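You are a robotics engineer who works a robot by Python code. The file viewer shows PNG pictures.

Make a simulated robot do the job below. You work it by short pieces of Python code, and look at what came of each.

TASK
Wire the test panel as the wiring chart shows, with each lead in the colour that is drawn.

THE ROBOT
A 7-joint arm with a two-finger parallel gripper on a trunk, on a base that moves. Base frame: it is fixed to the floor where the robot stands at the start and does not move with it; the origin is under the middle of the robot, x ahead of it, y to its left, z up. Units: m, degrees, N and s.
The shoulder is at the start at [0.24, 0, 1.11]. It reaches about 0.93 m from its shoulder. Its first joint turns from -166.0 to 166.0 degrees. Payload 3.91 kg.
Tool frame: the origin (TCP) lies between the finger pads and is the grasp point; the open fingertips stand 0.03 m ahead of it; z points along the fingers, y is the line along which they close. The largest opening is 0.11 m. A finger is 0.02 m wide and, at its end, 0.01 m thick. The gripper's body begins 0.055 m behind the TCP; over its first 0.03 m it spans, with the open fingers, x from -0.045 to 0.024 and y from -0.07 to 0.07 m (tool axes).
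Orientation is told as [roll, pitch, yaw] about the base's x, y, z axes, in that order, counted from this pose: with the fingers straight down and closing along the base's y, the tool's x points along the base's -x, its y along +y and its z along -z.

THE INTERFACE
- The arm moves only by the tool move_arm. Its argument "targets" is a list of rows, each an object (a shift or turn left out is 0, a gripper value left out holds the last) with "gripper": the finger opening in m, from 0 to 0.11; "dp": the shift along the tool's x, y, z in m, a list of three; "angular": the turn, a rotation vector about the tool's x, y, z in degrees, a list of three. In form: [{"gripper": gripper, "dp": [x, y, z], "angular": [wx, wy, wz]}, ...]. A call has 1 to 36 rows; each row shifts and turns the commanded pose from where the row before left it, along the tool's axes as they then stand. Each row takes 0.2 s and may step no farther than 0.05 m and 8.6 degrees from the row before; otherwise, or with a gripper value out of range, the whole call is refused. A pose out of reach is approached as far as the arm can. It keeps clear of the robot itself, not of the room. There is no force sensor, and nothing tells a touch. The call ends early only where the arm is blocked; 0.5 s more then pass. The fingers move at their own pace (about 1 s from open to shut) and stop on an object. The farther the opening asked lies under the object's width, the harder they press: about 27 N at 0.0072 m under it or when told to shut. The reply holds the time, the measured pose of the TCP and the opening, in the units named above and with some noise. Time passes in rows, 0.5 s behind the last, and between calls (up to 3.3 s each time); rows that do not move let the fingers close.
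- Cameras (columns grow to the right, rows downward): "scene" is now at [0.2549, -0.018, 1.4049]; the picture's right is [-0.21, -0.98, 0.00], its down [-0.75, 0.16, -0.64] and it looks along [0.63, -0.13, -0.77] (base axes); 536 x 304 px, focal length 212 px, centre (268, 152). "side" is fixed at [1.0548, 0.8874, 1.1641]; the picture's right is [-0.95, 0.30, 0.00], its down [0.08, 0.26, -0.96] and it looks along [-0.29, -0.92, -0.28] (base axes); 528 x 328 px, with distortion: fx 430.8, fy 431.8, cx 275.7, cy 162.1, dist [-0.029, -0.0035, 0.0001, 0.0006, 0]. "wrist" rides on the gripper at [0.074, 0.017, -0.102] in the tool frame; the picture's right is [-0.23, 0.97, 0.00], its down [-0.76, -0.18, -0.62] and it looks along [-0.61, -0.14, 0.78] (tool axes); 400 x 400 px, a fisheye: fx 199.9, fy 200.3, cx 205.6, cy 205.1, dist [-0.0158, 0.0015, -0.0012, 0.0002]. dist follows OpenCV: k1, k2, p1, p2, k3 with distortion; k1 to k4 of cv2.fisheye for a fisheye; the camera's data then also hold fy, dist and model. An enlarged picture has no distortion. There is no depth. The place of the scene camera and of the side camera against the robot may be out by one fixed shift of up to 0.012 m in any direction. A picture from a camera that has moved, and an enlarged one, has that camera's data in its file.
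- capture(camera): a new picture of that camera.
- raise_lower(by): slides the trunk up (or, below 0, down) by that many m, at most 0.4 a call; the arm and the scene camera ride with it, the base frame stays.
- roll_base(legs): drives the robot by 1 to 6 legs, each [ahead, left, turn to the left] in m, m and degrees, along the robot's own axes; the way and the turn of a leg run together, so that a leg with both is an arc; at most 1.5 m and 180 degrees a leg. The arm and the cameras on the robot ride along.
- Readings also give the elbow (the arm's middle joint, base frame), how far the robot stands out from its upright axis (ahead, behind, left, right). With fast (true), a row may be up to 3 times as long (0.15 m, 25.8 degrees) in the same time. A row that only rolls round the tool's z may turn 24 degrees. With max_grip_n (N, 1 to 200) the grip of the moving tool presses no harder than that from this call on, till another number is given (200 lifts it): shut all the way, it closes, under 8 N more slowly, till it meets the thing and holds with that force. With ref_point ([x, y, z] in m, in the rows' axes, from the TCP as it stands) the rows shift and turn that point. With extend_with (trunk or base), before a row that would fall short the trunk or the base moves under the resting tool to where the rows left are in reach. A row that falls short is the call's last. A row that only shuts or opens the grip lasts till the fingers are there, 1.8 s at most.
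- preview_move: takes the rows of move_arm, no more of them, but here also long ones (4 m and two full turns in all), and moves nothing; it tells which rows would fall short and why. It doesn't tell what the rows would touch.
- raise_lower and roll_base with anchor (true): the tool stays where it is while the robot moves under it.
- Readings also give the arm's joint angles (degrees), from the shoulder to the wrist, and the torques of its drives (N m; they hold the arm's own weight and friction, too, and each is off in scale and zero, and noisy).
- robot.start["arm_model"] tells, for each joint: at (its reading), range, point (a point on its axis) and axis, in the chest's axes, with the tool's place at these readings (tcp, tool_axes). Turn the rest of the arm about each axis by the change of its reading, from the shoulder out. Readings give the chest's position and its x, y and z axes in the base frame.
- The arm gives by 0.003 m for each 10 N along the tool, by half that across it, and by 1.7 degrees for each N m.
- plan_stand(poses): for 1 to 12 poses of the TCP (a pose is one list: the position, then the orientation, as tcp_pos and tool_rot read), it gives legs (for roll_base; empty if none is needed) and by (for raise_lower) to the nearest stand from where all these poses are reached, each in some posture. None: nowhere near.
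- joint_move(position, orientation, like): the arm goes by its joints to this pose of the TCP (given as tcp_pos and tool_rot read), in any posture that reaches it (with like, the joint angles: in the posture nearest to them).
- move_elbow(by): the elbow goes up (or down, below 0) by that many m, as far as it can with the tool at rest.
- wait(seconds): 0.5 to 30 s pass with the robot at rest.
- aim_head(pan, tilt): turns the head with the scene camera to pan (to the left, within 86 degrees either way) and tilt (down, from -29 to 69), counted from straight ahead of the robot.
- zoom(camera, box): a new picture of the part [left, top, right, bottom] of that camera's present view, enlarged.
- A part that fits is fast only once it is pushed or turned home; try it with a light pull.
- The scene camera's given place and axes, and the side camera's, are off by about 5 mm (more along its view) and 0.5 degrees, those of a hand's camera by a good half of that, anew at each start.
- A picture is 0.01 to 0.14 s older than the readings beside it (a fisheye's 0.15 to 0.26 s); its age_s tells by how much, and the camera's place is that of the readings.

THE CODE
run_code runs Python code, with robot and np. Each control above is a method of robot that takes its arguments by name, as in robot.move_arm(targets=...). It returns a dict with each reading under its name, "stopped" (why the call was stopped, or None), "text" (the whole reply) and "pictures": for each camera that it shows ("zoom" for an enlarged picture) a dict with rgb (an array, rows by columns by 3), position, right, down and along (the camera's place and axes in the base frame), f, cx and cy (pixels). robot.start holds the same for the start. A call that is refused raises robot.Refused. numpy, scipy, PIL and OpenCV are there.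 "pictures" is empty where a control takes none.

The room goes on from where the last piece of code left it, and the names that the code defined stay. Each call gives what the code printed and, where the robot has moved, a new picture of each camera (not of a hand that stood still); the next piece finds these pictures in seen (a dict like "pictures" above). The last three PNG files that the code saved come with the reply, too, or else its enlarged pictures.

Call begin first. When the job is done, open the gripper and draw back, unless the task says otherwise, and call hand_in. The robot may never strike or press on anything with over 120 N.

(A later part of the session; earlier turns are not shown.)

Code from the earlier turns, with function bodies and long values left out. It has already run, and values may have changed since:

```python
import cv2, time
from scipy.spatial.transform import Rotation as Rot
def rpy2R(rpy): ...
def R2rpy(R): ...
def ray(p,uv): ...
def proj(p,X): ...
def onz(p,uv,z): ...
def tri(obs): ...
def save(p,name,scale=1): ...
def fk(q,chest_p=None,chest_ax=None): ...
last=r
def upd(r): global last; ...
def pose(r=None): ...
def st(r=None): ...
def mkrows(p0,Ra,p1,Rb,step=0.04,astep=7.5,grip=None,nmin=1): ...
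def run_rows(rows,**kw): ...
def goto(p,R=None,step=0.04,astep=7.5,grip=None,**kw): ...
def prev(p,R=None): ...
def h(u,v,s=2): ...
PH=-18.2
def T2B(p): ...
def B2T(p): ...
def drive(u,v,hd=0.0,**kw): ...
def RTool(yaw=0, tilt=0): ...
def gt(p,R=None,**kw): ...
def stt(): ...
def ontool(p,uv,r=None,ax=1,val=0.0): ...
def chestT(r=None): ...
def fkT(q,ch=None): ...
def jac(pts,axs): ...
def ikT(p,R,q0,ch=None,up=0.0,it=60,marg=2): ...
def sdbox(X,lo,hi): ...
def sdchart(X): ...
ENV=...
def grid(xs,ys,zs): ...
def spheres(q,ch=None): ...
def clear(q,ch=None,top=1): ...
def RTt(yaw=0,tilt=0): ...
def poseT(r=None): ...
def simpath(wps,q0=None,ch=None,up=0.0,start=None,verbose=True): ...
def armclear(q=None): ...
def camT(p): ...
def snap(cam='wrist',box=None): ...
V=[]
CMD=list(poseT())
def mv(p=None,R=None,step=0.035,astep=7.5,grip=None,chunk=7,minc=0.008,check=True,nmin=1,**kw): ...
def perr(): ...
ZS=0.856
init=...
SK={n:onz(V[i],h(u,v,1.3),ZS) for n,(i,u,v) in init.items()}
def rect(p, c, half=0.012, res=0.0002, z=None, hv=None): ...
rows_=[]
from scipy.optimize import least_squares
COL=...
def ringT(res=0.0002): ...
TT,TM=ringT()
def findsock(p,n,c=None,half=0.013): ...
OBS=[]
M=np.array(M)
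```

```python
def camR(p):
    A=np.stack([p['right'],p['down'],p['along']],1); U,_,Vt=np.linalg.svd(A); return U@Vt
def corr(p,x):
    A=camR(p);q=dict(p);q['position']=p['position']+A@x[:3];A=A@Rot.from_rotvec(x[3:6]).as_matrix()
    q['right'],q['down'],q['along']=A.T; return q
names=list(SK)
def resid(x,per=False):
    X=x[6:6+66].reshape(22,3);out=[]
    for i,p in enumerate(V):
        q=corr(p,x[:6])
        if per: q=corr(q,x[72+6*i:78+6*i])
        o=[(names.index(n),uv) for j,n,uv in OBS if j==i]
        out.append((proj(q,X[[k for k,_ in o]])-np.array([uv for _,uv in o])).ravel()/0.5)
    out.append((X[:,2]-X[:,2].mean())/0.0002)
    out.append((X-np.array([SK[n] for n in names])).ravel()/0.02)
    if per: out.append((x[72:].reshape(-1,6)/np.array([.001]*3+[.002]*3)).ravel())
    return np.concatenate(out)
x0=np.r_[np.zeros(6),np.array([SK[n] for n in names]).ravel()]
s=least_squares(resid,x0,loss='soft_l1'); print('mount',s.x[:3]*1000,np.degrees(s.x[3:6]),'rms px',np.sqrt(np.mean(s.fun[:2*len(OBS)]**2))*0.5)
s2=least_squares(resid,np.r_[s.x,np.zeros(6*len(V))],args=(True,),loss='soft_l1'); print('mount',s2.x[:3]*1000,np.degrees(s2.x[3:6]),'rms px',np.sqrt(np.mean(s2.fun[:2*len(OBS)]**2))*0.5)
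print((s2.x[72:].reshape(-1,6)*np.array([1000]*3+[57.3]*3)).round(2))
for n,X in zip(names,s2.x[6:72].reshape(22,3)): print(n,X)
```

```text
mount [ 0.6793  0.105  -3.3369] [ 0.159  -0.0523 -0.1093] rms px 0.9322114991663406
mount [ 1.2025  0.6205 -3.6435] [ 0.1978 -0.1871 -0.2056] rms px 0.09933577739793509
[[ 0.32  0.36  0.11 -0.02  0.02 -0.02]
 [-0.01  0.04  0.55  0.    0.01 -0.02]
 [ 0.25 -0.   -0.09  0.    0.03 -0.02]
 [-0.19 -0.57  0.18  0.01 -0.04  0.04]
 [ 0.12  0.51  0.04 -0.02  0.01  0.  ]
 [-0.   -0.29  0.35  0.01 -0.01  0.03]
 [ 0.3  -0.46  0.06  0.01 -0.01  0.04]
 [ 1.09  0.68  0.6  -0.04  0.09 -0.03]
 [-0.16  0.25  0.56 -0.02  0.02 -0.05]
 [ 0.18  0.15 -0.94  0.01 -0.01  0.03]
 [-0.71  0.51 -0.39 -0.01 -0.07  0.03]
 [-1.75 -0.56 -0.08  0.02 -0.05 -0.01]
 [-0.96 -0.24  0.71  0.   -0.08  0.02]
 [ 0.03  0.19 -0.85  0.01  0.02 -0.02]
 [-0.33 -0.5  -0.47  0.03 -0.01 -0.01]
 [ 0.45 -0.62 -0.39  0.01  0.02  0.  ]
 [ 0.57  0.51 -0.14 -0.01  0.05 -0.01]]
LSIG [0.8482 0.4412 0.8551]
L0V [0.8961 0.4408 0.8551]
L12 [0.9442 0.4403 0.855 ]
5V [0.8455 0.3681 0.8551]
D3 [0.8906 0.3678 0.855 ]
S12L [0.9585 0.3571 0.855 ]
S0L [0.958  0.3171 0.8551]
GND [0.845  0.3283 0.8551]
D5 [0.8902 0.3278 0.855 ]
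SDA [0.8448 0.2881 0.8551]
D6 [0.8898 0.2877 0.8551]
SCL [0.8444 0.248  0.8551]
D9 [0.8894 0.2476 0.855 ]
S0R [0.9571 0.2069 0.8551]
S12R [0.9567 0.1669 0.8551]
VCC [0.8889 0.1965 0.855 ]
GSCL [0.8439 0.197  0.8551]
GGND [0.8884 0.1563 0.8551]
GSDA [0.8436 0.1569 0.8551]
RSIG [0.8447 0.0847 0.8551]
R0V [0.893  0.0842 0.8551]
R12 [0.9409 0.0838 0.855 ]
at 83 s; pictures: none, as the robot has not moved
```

```python
MOUNT=s2.x[:6].copy()
SK={n:X.copy() for n,X in zip(names,s2.x[6:72].reshape(22,3))}
_c=M.mean(0); _r=_c[3:6]/np.linalg.norm(_c[3:6]); _a=_c[6:9]-_r*(_r@_c[6:9]); _a/=np.linalg.norm(_a)
CT=corr({'position':_c[:3],'right':_r,'down':np.cross(_a,_r),'along':_a},MOUNT); print(CT)
def wsnap(box=None):
    p=snap('wrist',box); return corr(p,MOUNT)
def intool(p):
    q=dict(p); q.update(CT); return q
def wcam():
    P_,R_=poseT(); q=dict(robot.start['pictures']['wrist'])
    q['position']=P_+R_@CT['position']
    for k in('right','down','along'): q[k]=R_@CT[k]
    return q
def wat(X,half=50):
    u,v=proj(wcam(),X)[0]; u=np.clip(u,half,400-half);v=np.clip(v,half,400-half)
    return wsnap([u-half,v-half,u+half,v+half])
tgt=[0.90,0.0,0.806]
mv([0.90,0.02,0.93],RTt(-45)); mv([0.90,0.0,0.89],RTt(-90)); upd(robot.wait(seconds=0.7))
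A1=wat(tgt,40)
mv([0.90,-0.02,0.89],RTt(-180)); upd(robot.wait(seconds=0.7))
A2=wat(tgt,40)
mv([0.90,-0.06,0.89],RTt(-260)); upd(robot.wait(seconds=0.7))
A3=wat(tgt,40)
save(np.hstack([A1['rgb'],A2['rgb'],A3['rgb']]),'a.png',1.3)
save(np.hstack([rect(a,tgt,0.04,0.0002)[0] for a in (A1,A2,A3)]),'b.png',1.3)
```

```text
{'position': array([ 0.075 ,  0.0188, -0.1053]), 'right': array([-0.2263,  0.9741,  0.0048]), 'down': array([-0.7651, -0.1747, -0.6198]), 'along': array([-0.6029, -0.1439,  0.7847])}
at 100 s; pictures: scene, wrist, side, a.png, b.png
```

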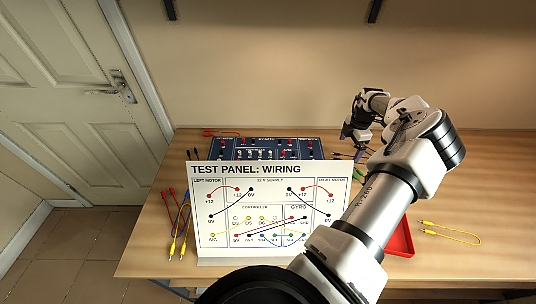

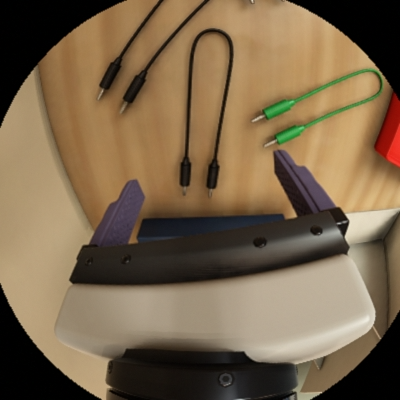

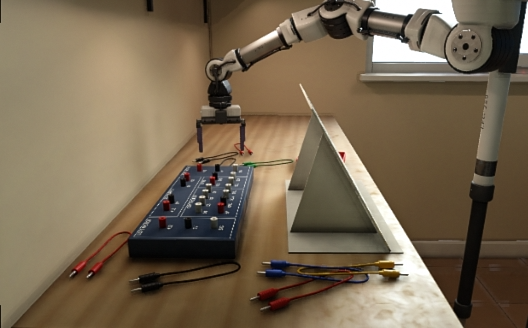

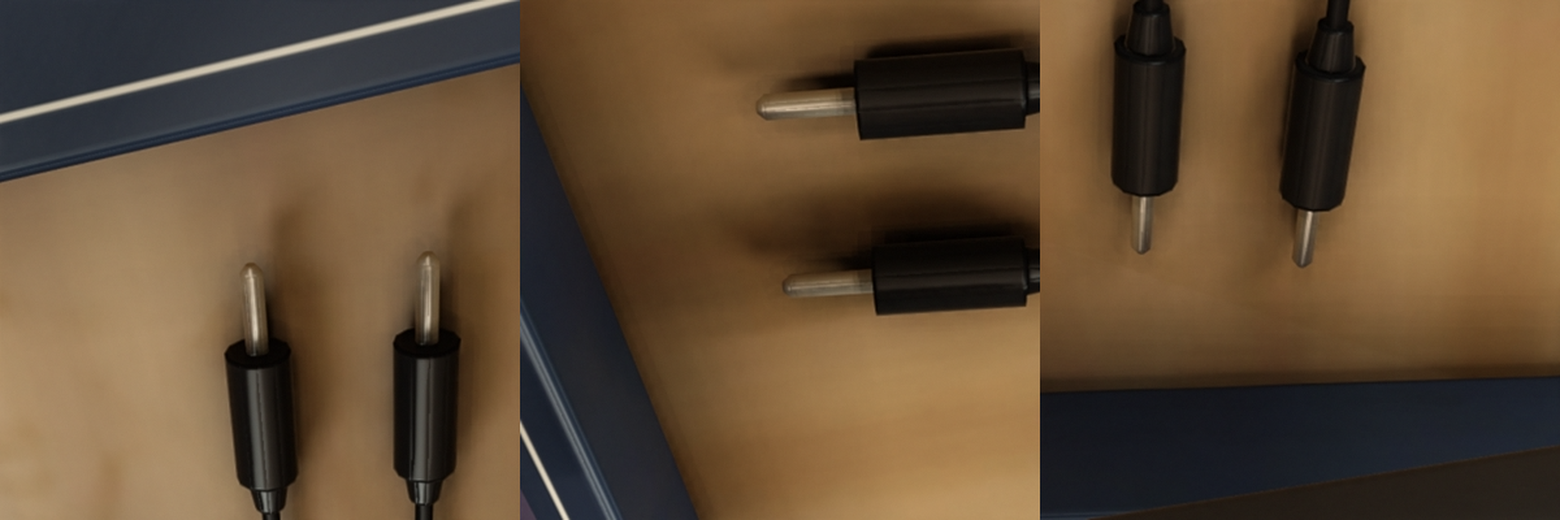

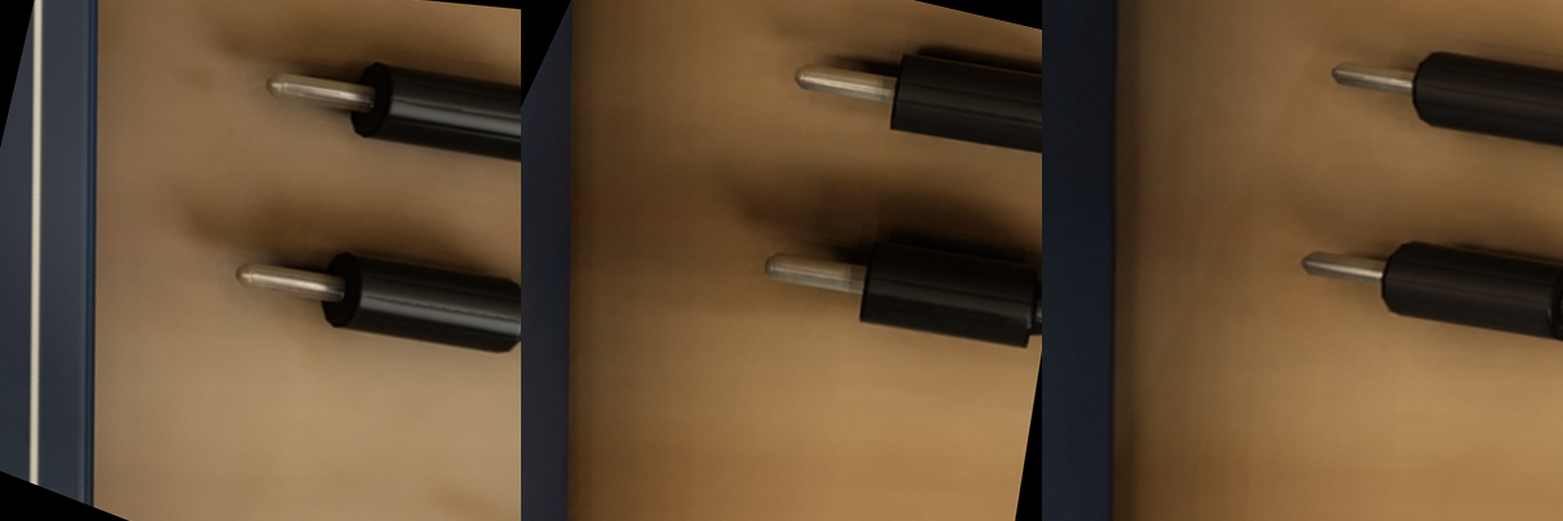

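```python
g=lambda u,v,k=0:h(u-520*k,v,1.3)
t1=tri([(A1,g(251,263)),(A2,g(782,286,1)),(A3,g(1302,268,2))]);print('tip near',t1)
t2=tri([(A1,g(428,252)),(A2,g(756,107,1)),(A3,g(1141,254,2))]);print('tip far',t2)
b1=tri([(A1,g(257,353)),(A2,g(874,281,1))]);print('front near',b1,np.linalg.norm(b1[0]-t1[0]))
r1=tri([(A2,g(1027,272,1)),(A3,g(1331,67,2))]);print('rear near',r1,np.linalg.norm(b1[0]-r1[0]))
e1=tri([(A1,g(271,513)),(A3,g(1334,25,2))]);print('relief near',e1,np.linalg.norm(b1[0]-e1[0]))
print('dia',np.linalg.norm(onz(A1,g(225,355),t1[0][2])-onz(A1,g(290,351),t1[0][2])),'pin',np.linalg.norm(onz(A1,g(243,300),t1[0][2])-onz(A1,g(265,299),t1[0][2])))
mv([0.90,-0.06,0.93],grip=0.014); upd(robot.wait(seconds=1.5)); print(last['width'])
F=wsnap([165,130,245,210]); save(F,'a.png',2)
Ft=intool(F)
im=cv2.resize(F['rgb'],None,fx=2,fy=2,interpolation=cv2.INTER_CUBIC)
for y in (-last['width']/2,last['width']/2):
    for z in (0.0,0.01,0.02,0.03,0.035):
        for x in (0.01,-0.01):
            u,v=proj(Ft,[x,y,z])[0]; cv2.circle(im,(int(2*u+.5),int(2*v+.5)),2,(0,255,0) if x>0 else (255,0,0),-1)
save(im,'a.png')
```

```text
tip near (array([0.8987, 0.0027, 0.8035]), [0.0008, 0.0004, 0.0011])
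tip far (array([ 0.9283, -0.0022,  0.8035]), [0.0009, 0.0005, 0.0012])
front near (array([ 0.8956, -0.0131,  0.8043]), [0.0004, 0.0004]) 0.016092446086258542
rear near (array([ 0.8926, -0.0394,  0.8048]), [0.0007, 0.0007]) 0.026428934401704098
relief near (array([ 0.8912, -0.047 ,  0.8045]), [0.0012, 0.0012]) 0.03420849216797597
dia 0.011615687123957948 pin 0.0038089886976757762
0.0145
at 103 s; pictures: scene, wrist, side, a.png
```

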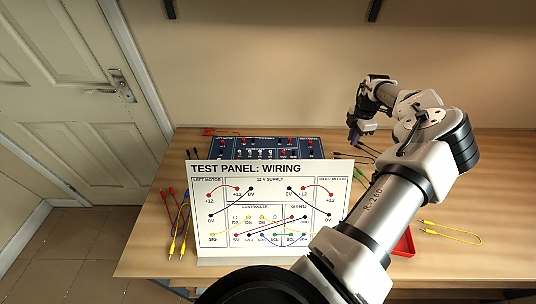

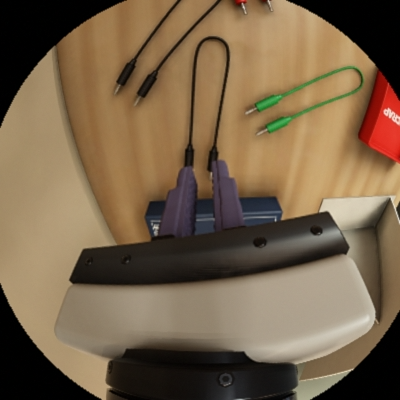

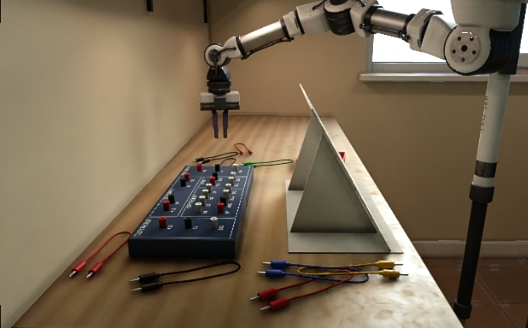

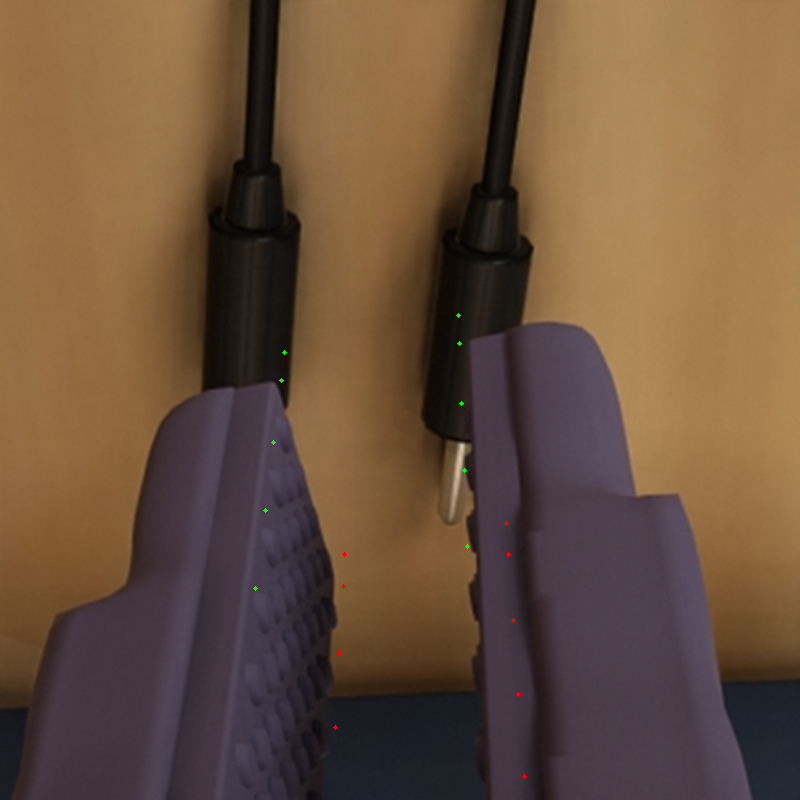

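```python
ZT=0.798; ZP=0.804
ENV['table']=((0.477,-1.2,0.3),(1.1,0.70,ZT))
print('panel edges',onz(A3,g(1300,385,2),0.798),onz(A1,g(260,120),0.837),onz(V[0],h(72,175,1.3),0.837),onz(V[0],h(436,68,1.3),0.837),onz(V[4],h(114,283,1.3),0.837),onz(V[4],h(424,207,1.3),0.837))
print('chart base corner',onz(V[3],h(91,397,1.3),0.80))
def pickpose(tip,a,theta,s=0.031,gap=0.001,zs=None):
    # tip: pin tip, a: unit axis toward the tip (horizontal); s: distance from the tip to the finger's low corner
    a=np.array(a,float);a[2]=0;a/=np.linalg.norm(a)
    yaw=np.degrees(np.arctan2(a[1],a[0]))-180
    R=RTt(yaw,theta-90)
    c=np.array(tip,float)-a*s; c[2]=(ZT if zs is None else zs)+gap
    return c-R@np.array([-0.01,0,0.03]),R,yaw
def chest_at(u,v,hd=0,z=1.165):
    Rz=Rot.from_euler('z',hd,degrees=True).as_matrix()
    return np.array([u,v,z])+Rz@np.array([0.1426,0,0]),Rz
def postures(p,R,ch,seeds=None):
    out=[]
    az=-np.degrees(np.arctan2(*((ch[1].T@(np.array(p)-ch[0])-[0.1,0,0])[[1,0]])))
    for q3 in seeds or (-140,-110,110,140):
        for fl in (1,-1):
            for q7 in(-100,100):
                sg=-np.sign(q3)
                q0=[az+sg*25,110,q3,80,-60*sg if fl>0 else 120*sg,60*fl,q7]
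                q,e=ikT(np.array(p),R,q0,ch,it=40)
                if e<1e-3 and not any(np.abs(q-o[0]).max()<12 for o in out): out.append((q,clear(q,ch)))
    return out
tipA=t1[0]; aA=t1[0]-r1[0]
pp,Rp,yw=pickpose(tipA,aA,32); print(pp,yw)
for v in (0.27,0.1,-0.05,-0.2):
    ch=chest_at(0.086,v); print('base v',v)
    for q,c in postures(pp,Rp,ch): print('   pick',q.round(0),c)
    for yaw in (-90,90):
        for q,c in postures(SK['GGND']+[0,-0.01*np.sign(yaw),0.035],RTt(yaw,32),ch,seeds=(-125,125)): print('   ins',yaw,q.round(0),c)
```

```text
panel edges [0.9015 0.0364 0.798 ] [0.9073 0.034  0.837 ] [0.8096 0.4912 0.837 ] [0.9915 0.4885 0.837 ] [0.8041 0.0332 0.837 ] [0.9884 0.0314 0.837 ]
chart base corner [0.7164 0.0398 0.8   ]
[ 0.8914 -0.048   0.8234] -98.24603756709712
base v 0.27
   ins -90 [  25.  116. -142.   87.  -78.   68.  -41.] (0.079, 'panel', 'cam')
   ins -90 [  34.  108. -127.   87.  -91.   79.  -40.] (0.071, 'chart', 'fore')
   ins -90 [  26.  115. -140.   88.  100.  -69.  139.] (0.079, 'panel', 'cam')
   ins -90 [ -39.  101.  118.   88.   43.   45. -112.] (0.052, 'chart', 'fore')
   ins -90 [ -44.   87.  102.   88. -114.  -58.   56.] (0.001, 'chart', 'fore')
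   ins -90 [ -38.  103.  121.   88. -142.  -44.   70.] (0.058, 'chart', 'fore')
   ins 90 [  56.   97. -116.   75.  -40.   64.   89.] (0.029, 'chart', 'fore')
   ins 90 [  55.   99. -119.   75.  143.  -62.  -93.] (0.034, 'chart', 'fore')
   ins 90 [ 60.  83. -97.  75. 117. -75. -81.] (-0.001, 'chart', 'fore')
   ins 90 [ -7. 103. 126.  75.  82.  88.  29.] (0.076, 'chart', 'fore')
   ins 90 [  1. 111. 143.  75.  66.  77.  32.] (0.081, 'panel', 'cam')
   ins 90 [   1.  112.  144.   75. -114.  -77. -148.] (0.081, 'panel', 'cam')
base v 0.1
   pick [  57.   81. -117.   57.  -19.   70. -111.] (0.016, 'table', 'body')
   pick [ 61.  66. -89.  56. -51.  79. -97.] (0.016, 'table', 'body')
   pick [  48.   92. -144.   56.   14.   69. -126.] (0.016, 'table', 'body')
   pick [  58.   79. -114.   57.  157.  -71.   71.] (0.016, 'table', 'body')
   pick [  60.   76. -107.   56.  -31.   72. -105.] (0.016, 'table', 'body')
   pick [  13.   92.  144.   57.   88.   97. -148.] (0.016, 'table', 'body')
   pick [ 13.  92. 144.  56. -92. -96.  32.] (0.016, 'table', 'body')
   ins -90 [   6.  114. -143.   80.  -69.   74.  -33.] (0.079, 'panel', 'cam')
   ins -90 [  15.  105. -126.   80.  -84.   86.  -30.] (0.078, 'chart', 'fore')
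   ins -90 [   5.  114. -145.   81.  112.  -73.  147.] (0.079, 'panel', 'cam')
   ins -90 [-53.  98. 116.  81.  41.  58. -95.] (0.028, 'chart', 'fore')
   ins -90 [ -58.   84.   98.   80. -117.  -70.   75.] (-0.016, 'chart', 'fore')
   ins -90 [ -52.  100.  119.   81. -143.  -57.   87.] (0.034, 'chart', 'fore')
   ins 90 [  45.  101. -117.   87.  -42.   49.  107.] (0.079, 'chart', 'fore')
   ins 90 [  43.  103. -120.   87.  142.  -48.  -76.] (0.081, 'chart', 'fore')
   ins 90 [  50.   86. -101.   87.  115.  -61.  -62.] (0.068, 'chart', 'fore')
   ins 90 [-28. 107. 127.  87.  89.  81.  36.] (0.075, 'chart', 'fore')
   ins 90 [-19. 116. 143.  87.  75.  70.  37.] (0.081, 'panel', 'cam')
   ins 90 [ -21.  114.  139.   87. -102.  -72. -143.] (0.081, 'panel', 'cam')
base v -0.05
   pick [  54.   83. -118.   76.  -20.   49. -102.] (0.016, 'table', 'body')
   pick [  42.   97. -142.   76. -159.  -49.   53.] (0.016, 'table', 'body')
   pick [  41.   98. -144.   76.   24.   50. -128.] (0.016, 'table', 'body')
   pick [  55.   80. -114.   76.  155.  -50.   82.] (0.016, 'table', 'body')
   pick [  57.   76. -109.   76.  -35.   53.  -93.] (0.016, 'table', 'body')
   pick [ 59.  61. -90.  76. -60.  64. -81.] (0.016, 'table', 'body')
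   pick [  57.   74. -106.   76.  141.  -54.   89.] (0.016, 'table', 'body')
   pick [  -6.   98.  143.   76.   98.   91. -152.] (0.016, 'table', 'body')
   pick [ -8.  96. 139.  76. -78. -94.  29.] (0.016, 'table', 'body')
   ins -90 [ -12.  106. -144.   61.  -63.   83.  -32.] (0.075, 'chart', 'fore')
   ins -90 [  -5.  100. -126.   61.  -79.   92.  -29.] (0.063, 'chart', 'fore')
   ins -90 [ -13.  107. -144.   61.  118.  -83.  147.] (0.076, 'chart', 'fore')
   ins -90 [-58.  94. 115.  61.  40.  74. -79.] (0.011, 'chart', 'fore')
   ins -90 [ -61.   83.   95.   61. -118.  -83.   93.] (-0.024, 'chart', 'fore')
   ins -90 [ -57.   96.  118.   61. -143.  -72.  103.] (0.015, 'chart', 'fore')
   ins 90 [  28.  102. -120.   86.  -43.   41.  121.] (0.081, 'panel', 'cam')
   ins 90 [  27.  104. -122.   86.  142.  -39.  -62.] (0.081, 'panel', 'cam')
   ins 90 [  33.   88. -103.   86.  113.  -53.  -48.] (0.081, 'panel', 'cam')
   ins 90 [-42. 108. 128.  86.  93.  75.  48.] (0.064, 'chart', 'fore')
   ins 90 [-33. 116. 144.  86.  80.  63.  49.] (0.081, 'panel', 'cam')
   ins 90 [ -33.  116.  144.   86.  -99.  -63. -132.] (0.081, 'panel', 'cam')
base v -0.2
   pick [  42.   82. -117.   83.  -22.   33.  -93.] (0.016, 'table', 'body')
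   pick [  34.   94. -134.   83. -162.  -33.   60.] (0.016, 'table', 'body')
   pick [  28.   99. -142.   83.   35.   36. -131.] (0.016, 'table', 'body')
   pick [  43.   80. -114.   83.  152.  -34.   92.] (0.016, 'table', 'body')
   pick [  45.   76. -110.   83.  -38.   37.  -82.] (0.016, 'table', 'body')
   pick [ 48.  63. -95.  83. -64.  47. -69.] (0.016, 'table', 'body')
   pick [  46.   74. -107.   83.  136.  -38.  101.] (0.016, 'table', 'body')
   pick [ -26.   98.  140.   83.  113.   87. -147.] (0.016, 'table', 'body')
   pick [-24.  99. 143.  83. -69. -85.  32.] (0.016, 'table', 'body')
   ins 90 [   8.  101. -121.   74.  -43.   39.  131.] (0.081, 'panel', 'cam')
   ins 90 [   7.  102. -124.   74.  142.  -37.  -52.] (0.081, 'panel', 'cam')
   ins 90 [  14.   88. -104.   74.  112.  -50.  -39.] (0.081, 'panel', 'cam')
   ins 90 [ -46.  110.  140.   74.  -94.  -62. -115.] (0.06, 'chart', 'fore')
   ins 90 [-45. 111. 143.  74.  84.  60.  65.] (0.063, 'chart', 'fore')
at 103 s; pictures: none, as the robot has not moved
```

```python
ENV['panel']=((0.803,0.031,0.7),(0.992,0.493,0.838))
from scipy.ndimage import map_coordinates
from scipy.optimize import minimize
def unit(a): a=np.array(a,float); return a/np.linalg.norm(a)
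def outline(cam,tip,a):
    # returns points on the plug's outline, outward normals, part ids
    w=unit(tip-0.02*a-cam); n=unit(np.cross(a,w)); m=np.cross(n,a)  # m: along the view, across the axis
    if m@w<0: m=-m
    P=[];N=[];K=[]
    for sg in(1,-1):
        for s_ in np.linspace(0.003,0.013,8): P.append(tip-s_*a+sg*0.002*n);N.append(sg*n);K.append(0)
        for s_ in np.linspace(0.017,0.041,16): P.append(tip-s_*a+sg*0.006*n);N.append(sg*n);K.append(1)
        for s_ in np.linspace(0.045,0.049,3): P.append(tip-s_*a+sg*(0.004-(s_-0.042)/8)*n);N.append(sg*n);K.append(4)
    ap=unit(a-w*(a@w))
    for t in np.radians(np.linspace(-50,50,5)):
        d=np.cos(t)*ap+np.sin(t)*n; P.append(tip-0.002*a+0.002*d);N.append(d);K.append(2)
    sg=1 if a@w<0 else -1   # front face seen: its far rim is the outline
    for t in np.radians([-65,-55,-45,-35,-25,25,35,45,55,65]):
        d=sg*np.cos(t)*m+np.sin(t)*n; P.append(tip-0.016*a+0.006*d); N.append(a);K.append(3)
    for t in np.radians([-65,-55,55,65]):
        d=-sg*np.cos(t)*m+np.sin(t)*n; P.append(tip-0.042*a+0.006*d); N.append(-a);K.append(5)
    return np.array(P),np.array(N),np.array(K)
def fingerhid(p,X,tool,w):
    P_,R_=tool; o=R_.T@(p['position']-P_); Xt=(X-P_)@R_
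    hid=np.zeros(len(X),bool)
    d=o-Xt; d/=np.linalg.norm(d,axis=1)[:,None]
    for t in np.arange(0,0.07,0.001):
        Y=Xt+d*t
        hid|=(np.abs(Y[:,0])<0.011)&(np.abs(Y[:,1])>w/2-0.0012)&(np.abs(Y[:,1])<w/2+0.016)&(Y[:,2]<0.031)
    return hid
def lab(p,sig):
    k='lab%g'%sig
    if k not in p:
        im=np.sqrt(p['rgb'].astype(np.float32)/255)
        p[k]=cv2.GaussianBlur(im,(0,0),sig)
    return p[k]
def samp(im,uv):
    uv=uv.astype(np.float32)
    return np.stack([map_coordinates(im[...,c],[uv[:,1],uv[:,0]],order=1,mode='nearest') for c in range(3)],1)
WK=np.array([1,1,1.5,2,0.7,1.5])
def escore(p,tip,a,vis,sig):
    P,N,K=outline(p['position'],tip,a)
    uv=proj(p,np.vstack([P,P+N*1e-4]));n=len(P);d=uv[n:]-uv[:n];d/=np.linalg.norm(d,axis=1)[:,None]+1e-9;uv=uv[:n]
    im=lab(p,sig);e=np.linalg.norm(samp(im,uv+d*sig)-samp(im,uv-d*sig),axis=1)
    return float((np.sqrt(e+1e-3)*WK[K]*vis).sum()/(WK[K]*vis).sum())
def drawplug(im,p,tip,a,sc=1,col=(0,255,255),vis=None):
    P,N,K=outline(p['position'],tip,a)
    for i,(u,v) in enumerate(proj(p,P)):
        if (vis is None or vis[i]) and abs(u)<5000 and abs(v)<5000: cv2.circle(im,(int((u+.5)*sc),int((v+.5)*sc)),1,col,-1)
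    return im
def big(p,sc=2): return cv2.resize(p['rgb'],None,fx=sc,fy=sc,interpolation=cv2.INTER_CUBIC)
def colmap(im,col):
    im=im.astype(np.float32)+1;r,g_,b=im[...,0],im[...,1],im[...,2];S=r+g_+b
    if col=='k': return np.clip((np.median(S)*0.55-S)/(np.median(S)*0.2),0,1)
    if col=='r': return np.clip((r/S-0.58)/0.08,0,1)
    if col=='g': return np.clip((g_/S-0.42)/0.08,0,1)
    if col=='b': return np.clip((b/S-0.42)/0.08,0,1)
    if col=='y': return np.clip((0.12-b/S)/0.04,0,1)*np.clip((g_/r-0.55)/0.1,0,1)
def dirv(ang,el=0): return np.array([np.cos(np.radians(ang))*np.cos(np.radians(el)),np.sin(np.radians(ang))*np.cos(np.radians(el)),np.sin(np.radians(el))])
def fitflat(p,c,ang,col,rng=0.012,arng=25,w=None,z=None):
    # c: rough body centre, ang: rough heading of the pin
    z=z or ZP; res=0.0005
    im,aa,bb=rect(p,[c[0],c[1],z],rng+0.026,res); m=colmap(im,col).astype(np.float32)
    ax=np.arange(-0.026,0.026+res/2,res);U,Vv=np.meshgrid(-ax,-ax,indexing='ij');best=(-9,)
    for an in np.arange(ang-arng,ang+arng+1,3):
        a=dirv(an);s_=U*a[0]+Vv*a[1];t=np.abs(-U*a[1]+Vv*a[0])
        T=np.where((np.abs(s_)<0.013)&(t<0.006)|((s_<0)&(s_>-0.021)&(t<0.0035)),1.0,np.where((s_<0.018)&(s_>-0.021)&(t<0.009),-0.7,0)).astype(np.float32)
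        r_=cv2.matchTemplate(m,T,cv2.TM_CCORR)/T.clip(0).sum();i,j=np.unravel_index(r_.argmax(),r_.shape)
        if r_[i,j]>best[0]: best=(r_[i,j],an,np.array([c[0]-aa[i+len(ax)//2],c[1]-bb[j+len(ax)//2],z]))
    sc0,an,cc=best; x=np.array([0,0,0.])
    f=lambda x:(cc+np.array([x[0],x[1],0])*1e-3+0.029*dirv(an+x[2]*2),dirv(an+x[2]*2))
    P,_,K=outline(p['position'],*f(x)); vis=np.ones(len(P),bool) if w is None else ~fingerhid(p,P,p['tool'],w)
    for sig in(3,1.2):
        o=minimize(lambda x:-escore(p,*f(x),vis,sig),x,method='Nelder-Mead',options=dict(initial_simplex=x+np.vstack([np.zeros(3),np.eye(3)*0.2*sig]),xatol=0.02,fatol=1e-4));x=o.x
    tip,a=f(x); print('fitflat colour %.2f edge %.2f'%(sc0,-o.fun),'tip',tip,'ang %.1f'%(an+2*x[2]))
    return tip,a
ims=[]
for A in(A1,A3):
    tip,a=fitflat(A,[0.894,-0.026],80,'k'); ims.append(drawplug(big(A,1.5),A,tip,a,1.5))
save(np.hstack(ims),'a.png')
```

```text
fitflat colour 0.61 edge 0.41 tip [0.8978 0.0027 0.804 ] ang 81.0
fitflat colour 0.85 edge 0.37 tip [0.8997 0.0009 0.804 ] ang 81.7
at 103 s; pictures: a.png
```

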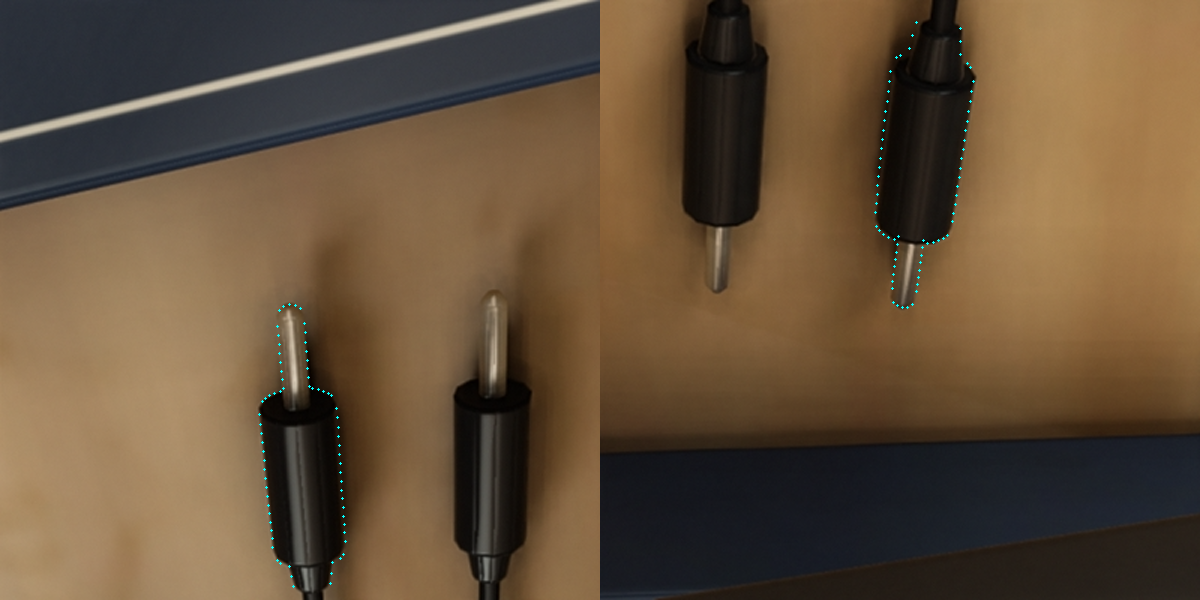

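```python
def baseT():
    x,y,th=last['robot x, y, heading']; return np.r_[B2T([x,y,0])[:2],th-PH]
def slide(v,u=0.083,**kw):
    ch0=chestT(); b0=baseT()
    r=drive(u,v,**kw); CMD[:]=poseT(); print('base',baseT()); return r
mv([0.88,-0.04,0.96],RTt(-180),grip=0.02)
mv([0.88,-0.04,0.96],RTt(-98))
slide(0.05); stt()
tipA=np.array([0.8987,0.002,ZP]);aA=dirv(81.3)
pp,Rp,yw=pickpose(tipA,aA,32,s=0.030)
simpath([(pp+[0,-0.05,0.12],Rp),(pp+[0,0,0.04],Rp),(pp,Rp)])
mv(pp+[0,-0.05,0.12],Rp); stt()
mv(pp+[0,0,0.04],Rp); upd(robot.wait(seconds=0.7)); stt(); print(perr())
A=wat(tipA-0.025*aA,40)
tip,a=fitflat(A,tipA-0.029*aA,81,'k',w=last['width'])
save(drawplug(big(A),A,tip,a,2),'a.png')
```

```text
base [ 0.0838  0.0546 -0.2   ]
t 111.0 T tcp [ 0.8793 -0.2504  0.9582] z [-0.002 -0.001 -1.   ] x [ 0.134  0.991 -0.002] w 0.0203 q [60.9, 101.9, -107.5, 68.2, -72.2, 78.8, -78.7] elb [ 0.524 -0.24   1.223] wr [ 0.878 -0.251  1.163]
  sim [ 0.891 -0.098  0.943] (0.13, 'wall', 'body') err 0.0000 lim 36 [ 64.  78. -89.  66. -43.  79. -88.] elb [ 0.51 -0.25  1.09]
  sim [ 0.891 -0.048  0.863] (0.056, 'table', 'body') err 0.0000 lim 38 [ 62.  72. -93.  68. -47.  71. -90.] elb [ 0.51 -0.23  1.04]
  sim [ 0.891 -0.048  0.823] (0.016, 'table', 'body') err 0.0000 lim 44 [ 60.  69. -94.  63. -47.  71. -94.] elb [ 0.52 -0.22  1.02]
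t 113.5 T tcp [ 0.8905 -0.0986  0.9435] z [ 0.13   0.837 -0.531] x [0.087 0.524 0.847] w 0.0203 q [64.5, 77.6, -88.7, 66.5, -43.9, 78.8, -87.1] elb [ 0.504 -0.25   1.083] wr [ 0.865 -0.27   1.051]
t 115.2 T tcp [ 0.8912 -0.048   0.863 ] z [ 0.132  0.839 -0.528] x [0.08  0.522 0.849] w 0.0203 q [62.6, 71.0, -92.9, 68.3, -47.4, 71.0, -89.7] elb [ 0.508 -0.232  1.039] wr [ 0.865 -0.22   0.972]
(array([ 0. , -0.4, -0.4]), array([ 0.08, -0.12, -0.17]))
fitflat colour 0.55 edge 0.42 tip [0.8995 0.0042 0.804 ] ang 81.2
at 115 s; pictures: scene, wrist, side, a.png
```

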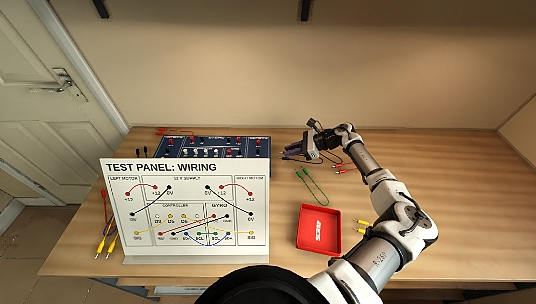

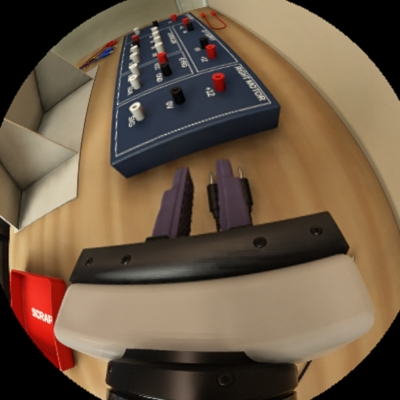

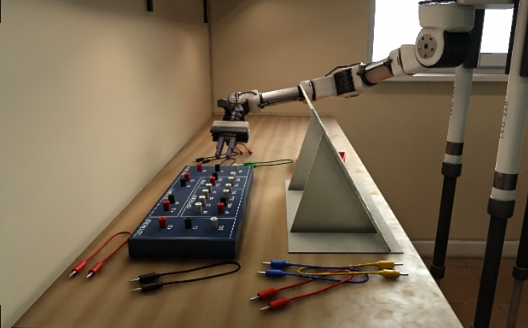

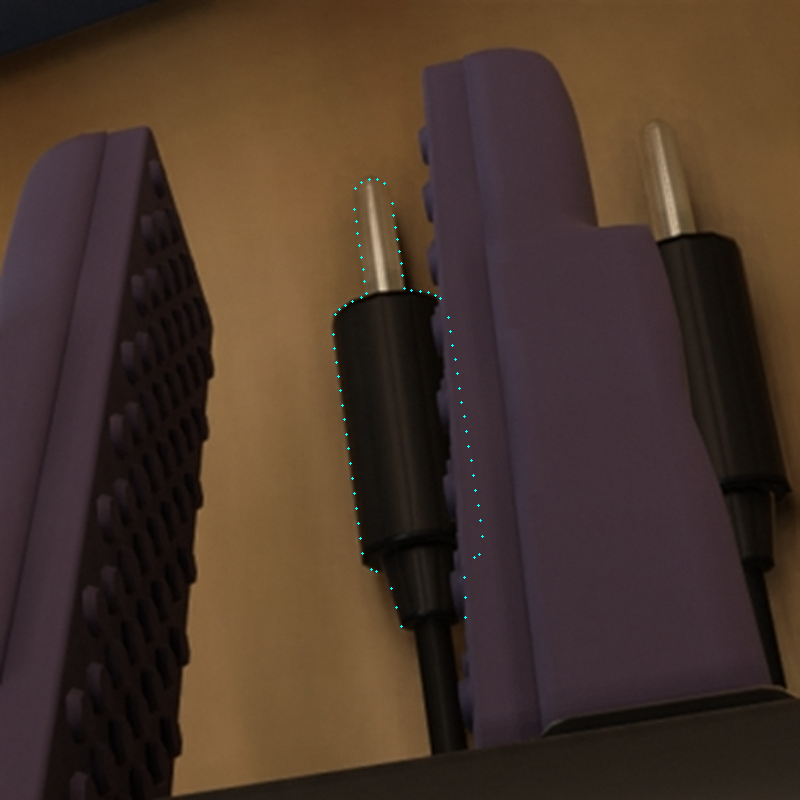

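```python
pp,Rp,yw=pickpose(tip,a,32,s=0.030)
mv(pp+[0,0,0.008],Rp,step=0.015,minc=0.005)
for dz in (0.005,0.003,0.002,0.001,0.0):
    mv(pp+[0,0,dz],Rp,minc=0.005); print(dz,perr(),last['joint torques'])
A=wat(tip-0.025*a,40)
tip2,a2=fitflat(A,tip-0.029*a,81,'k',w=last['width'])
print('in tool',A['tool'][1].T@(tip2-A['tool'][0]))
save(drawplug(big(A),A,tip2,a2,2),'a.png')
```

```text
0.005 (array([ 0.2, -0.9, -0.5]), array([ 0.08, -0.12, -0.  ])) [0.27, 13.97, 6.98, 3.34, 0.51, 0.01, -0.18]
0.003 (array([ 0.8, -0.1,  0.3]), array([ 0.08, -0.12, -0.  ])) [0.23, 13.8, 7.14, 3.07, 0.56, 0.1, -0.2]
0.002 (array([-0.2, -1.5,  0.5]), array([ 0.08, -0.17,  0.01])) [0.82, 13.79, 6.91, 3.66, 0.51, -0.09, -0.19]
0.001 (array([0.8, 0.1, 0. ]), array([ 0.08, -0.17,  0.01])) [0.32, 14.08, 6.83, 3.63, 0.52, 0.07, -0.17]
0.0 (array([0.7, 0.1, 1. ]), array([ 0.07, -0.22, -0.07])) [-0.36, 13.07, 6.31, 2.56, 0.28, -0.04, -0.22]
fitflat colour 0.64 edge 0.37 tip [0.8989 0.0039 0.804 ] ang 81.2
in tool [ 0.0088 -0.0014  0.0527]
at 118 s; pictures: scene, wrist, side, a.png
```

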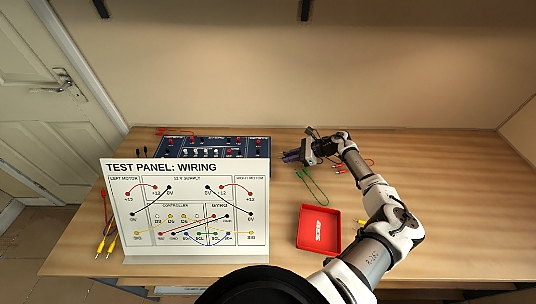

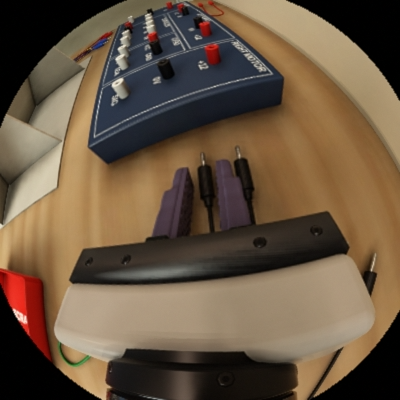

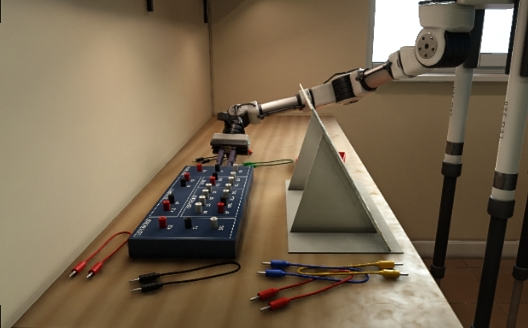

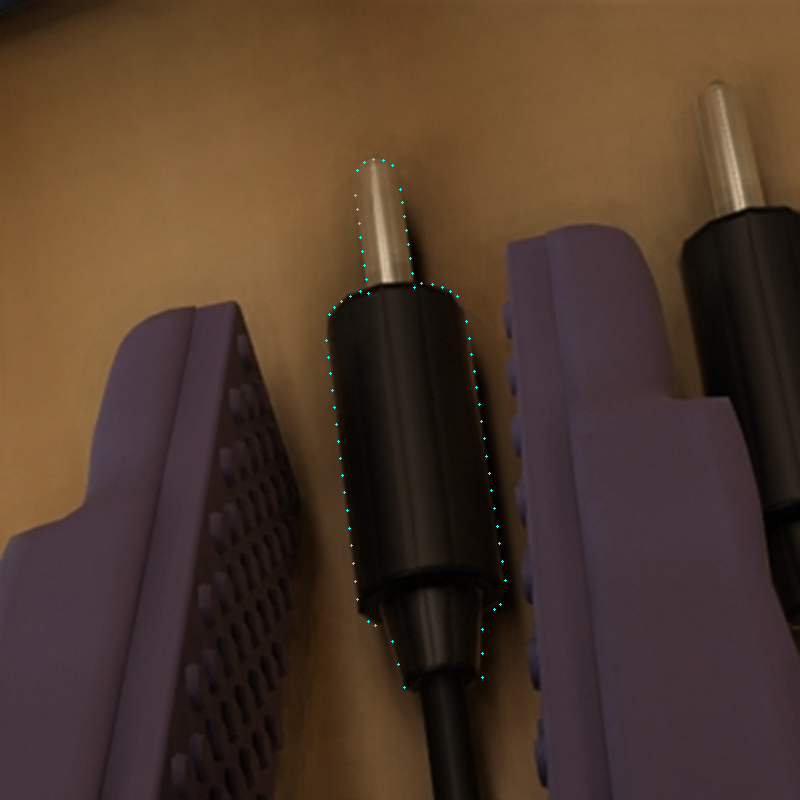

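```python
def grip(w,n=1,**kw):
    r=upd(robot.move_arm(targets=[{'gripper':float(w)}]*n,**kw)); return r['width']
print(grip(0.0)); print(grip(0.0),last['joint torques'])
A0=wsnap([165,130,245,210])
mv(pp+[0,0,0.05],Rp,step=0.02,minc=0.005)
A=wsnap([165,130,245,210]); print(last['width'])
mv(pp+[-0.03,-0.03,0.16],Rp,step=0.02); upd(robot.wait(seconds=1))
save(np.hstack([A0['rgb'],A['rgb']]),'a.png',1.3)
save(snap('side',[160,70,300,190]),'b.png',1.5)
save(snap('scene',[250,80,400,200]),'c.png',1.5)
```

```text
0.0107
0.0107 [0.15, 13.55, 6.06, 2.95, 0.16, -0.54, -0.18]
0.0107
at 124 s; pictures: scene, wrist, side, a.png, b.png, c.png
```

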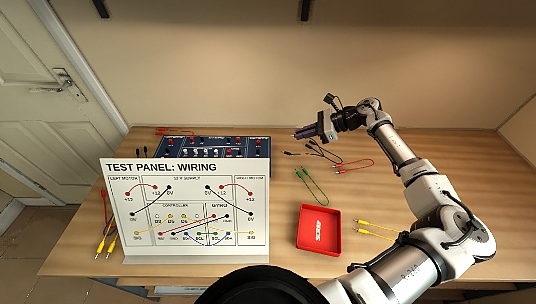

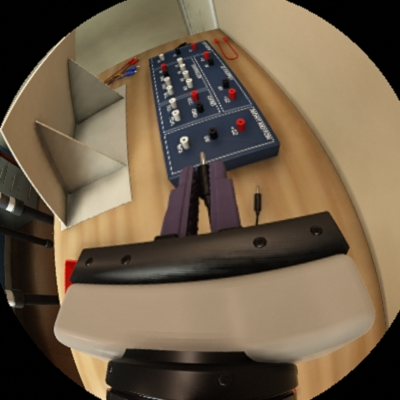

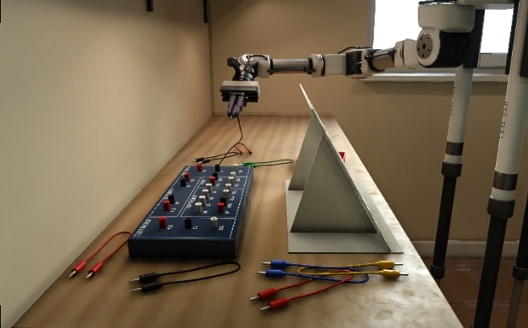

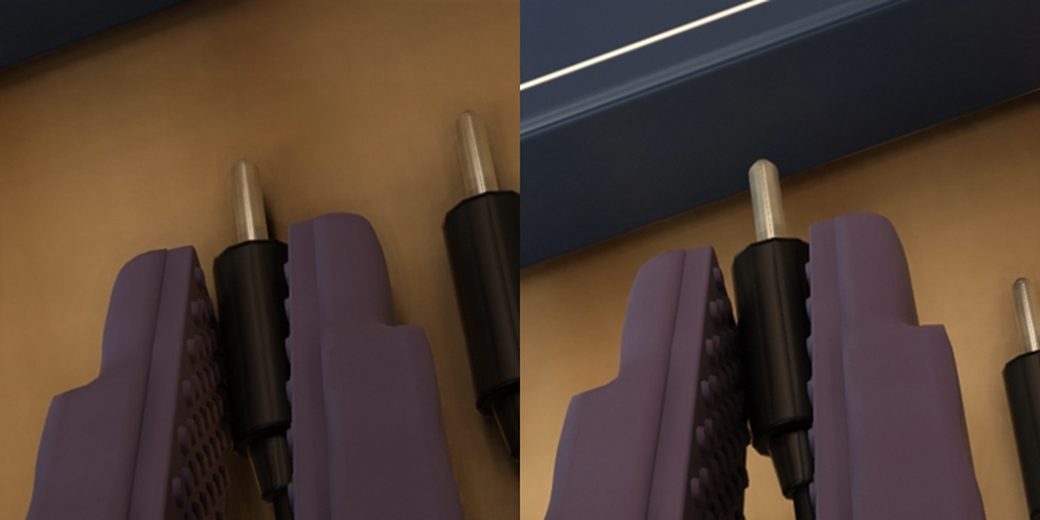

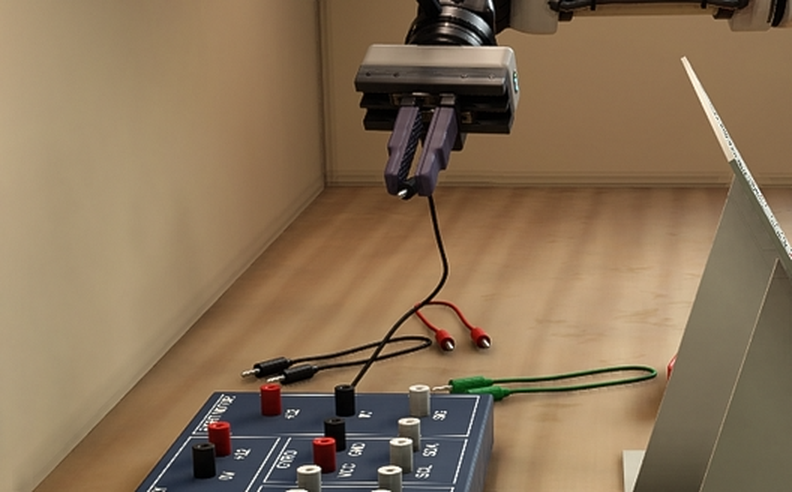

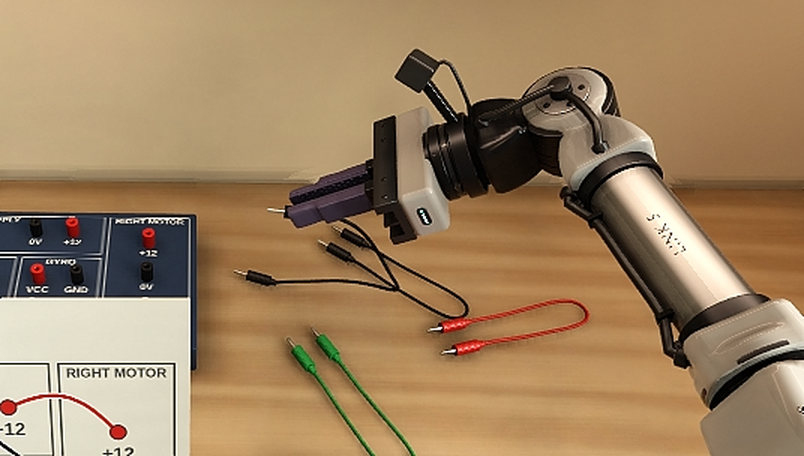

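```python
def fithand(p,tip0,th0,w=0.0107,prior=0.0015,verbose=True):
    q=intool(p); tool=(np.zeros(3),np.eye(3))
    a0=np.array([np.sin(np.radians(th0)),0,np.cos(np.radians(th0))]); m0=np.array([a0[2],0,-a0[0]])
    def f(x):
        th=np.radians(th0+2*x[2]); a=unit([np.sin(th),x[4]*0.03,np.cos(th)])
        c=tip0-0.029*a0+1e-3*(x[0]*a0+x[1]*m0+x[3]*np.array([0,1,0]))
        return c+0.029*a,a
    best=None
    for x0 in ([0,0,0,0,0.],[2,0,0,0,0.],[-2,0,0,0,0.]):
        x=np.array(x0); P,_,K=outline(q['position'],*f(x)); vis=~fingerhid(q,P,tool,w)
        for sig in(4,1.5):
            cost=lambda x:-escore(q,*f(x),vis,sig)+0.004*((x[1]*1e-3/prior)**2+(x[2]/2)**2+((x[3]-Y0)/0.15)**2+(x[4]/0.2)**2)
            o=minimize(cost,x,method='Nelder-Mead',options=dict(initial_simplex=x+np.vstack([np.zeros(5),np.eye(5)*0.15*sig]),xatol=0.03,fatol=1e-4));x=o.x
        if best is None or o.fun<best[0]: best=(o.fun,x,vis)
    x=best[1];tip,a=f(x)
    if verbose: print('fithand %.3f'%-best[0],x.round(2),'tip',tip,'theta %.1f'%np.degrees(np.arctan2(a[0],a[2])))
    return tip,a,drawplug(big(q,1.5),q,tip,a,1.5,vis=best[2])
Y0=0.0
def nomhand(theta,s=0.030,gap=0.0005):
    a=np.array([np.sin(np.radians(theta)),0,np.cos(np.radians(theta))]);m=np.array([a[2],0,-a[0]])
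    return np.array([-0.01,0,0.03])+s*a+(0.006-gap)*m
print(nomhand(32))
th,ah,im1=fithand(A,nomhand(32),32)
mv([0.87,-0.04,1.0],RTt(-90,0)); upd(robot.move_elbow(by=0.2)); stt()
mv([0.88,0.0,1.0],RTt(-90,32)); upd(robot.wait(seconds=1)); stt()
A=wsnap([165,120,245,200]); th,ah,im2=fithand(A,nomhand(32),32)
save(np.hstack([im1,im2]),'a.png')
save(snap('side',[140,70,280,190]),'b.png',1.5)
save(snap('scene',[220,80,370,200]),'c.png',1.5)
```

```text
[0.0106 0.     0.0525]
fithand 0.476 [-0.34 -0.56 -0.31 -0.07 -0.28] tip [ 0.0096 -0.0003  0.0527] theta 31.4
t 128.1 T tcp [ 0.8701 -0.0417  0.9998] z [-0.003  0.002 -1.   ] x [-0.003  1.     0.002] w 0.0107 q [48.4, 121.2, -118.0, 90.0, -55.4, 66.4, -64.1] elb [ 0.556 -0.162  1.332] wr [ 0.871 -0.041  1.206]
t 130.6 T tcp [0.8809 0.0015 0.9999] z [ 0.004 -0.528 -0.849] x [-0.003  0.849 -0.528] w 0.0107 q [33.2, 115.6, -116.9, 89.6, -83.9, 89.4, -41.3] elb [ 0.614 -0.1    1.303] wr [0.879 0.109 1.174]
fithand 0.421 [ 0.99 -2.15 -0.9   0.19  0.28] tip [0.0085 0.0004 0.055 ] theta 30.2
at 134 s; pictures: scene, wrist, side, a.png, b.png, c.png
```

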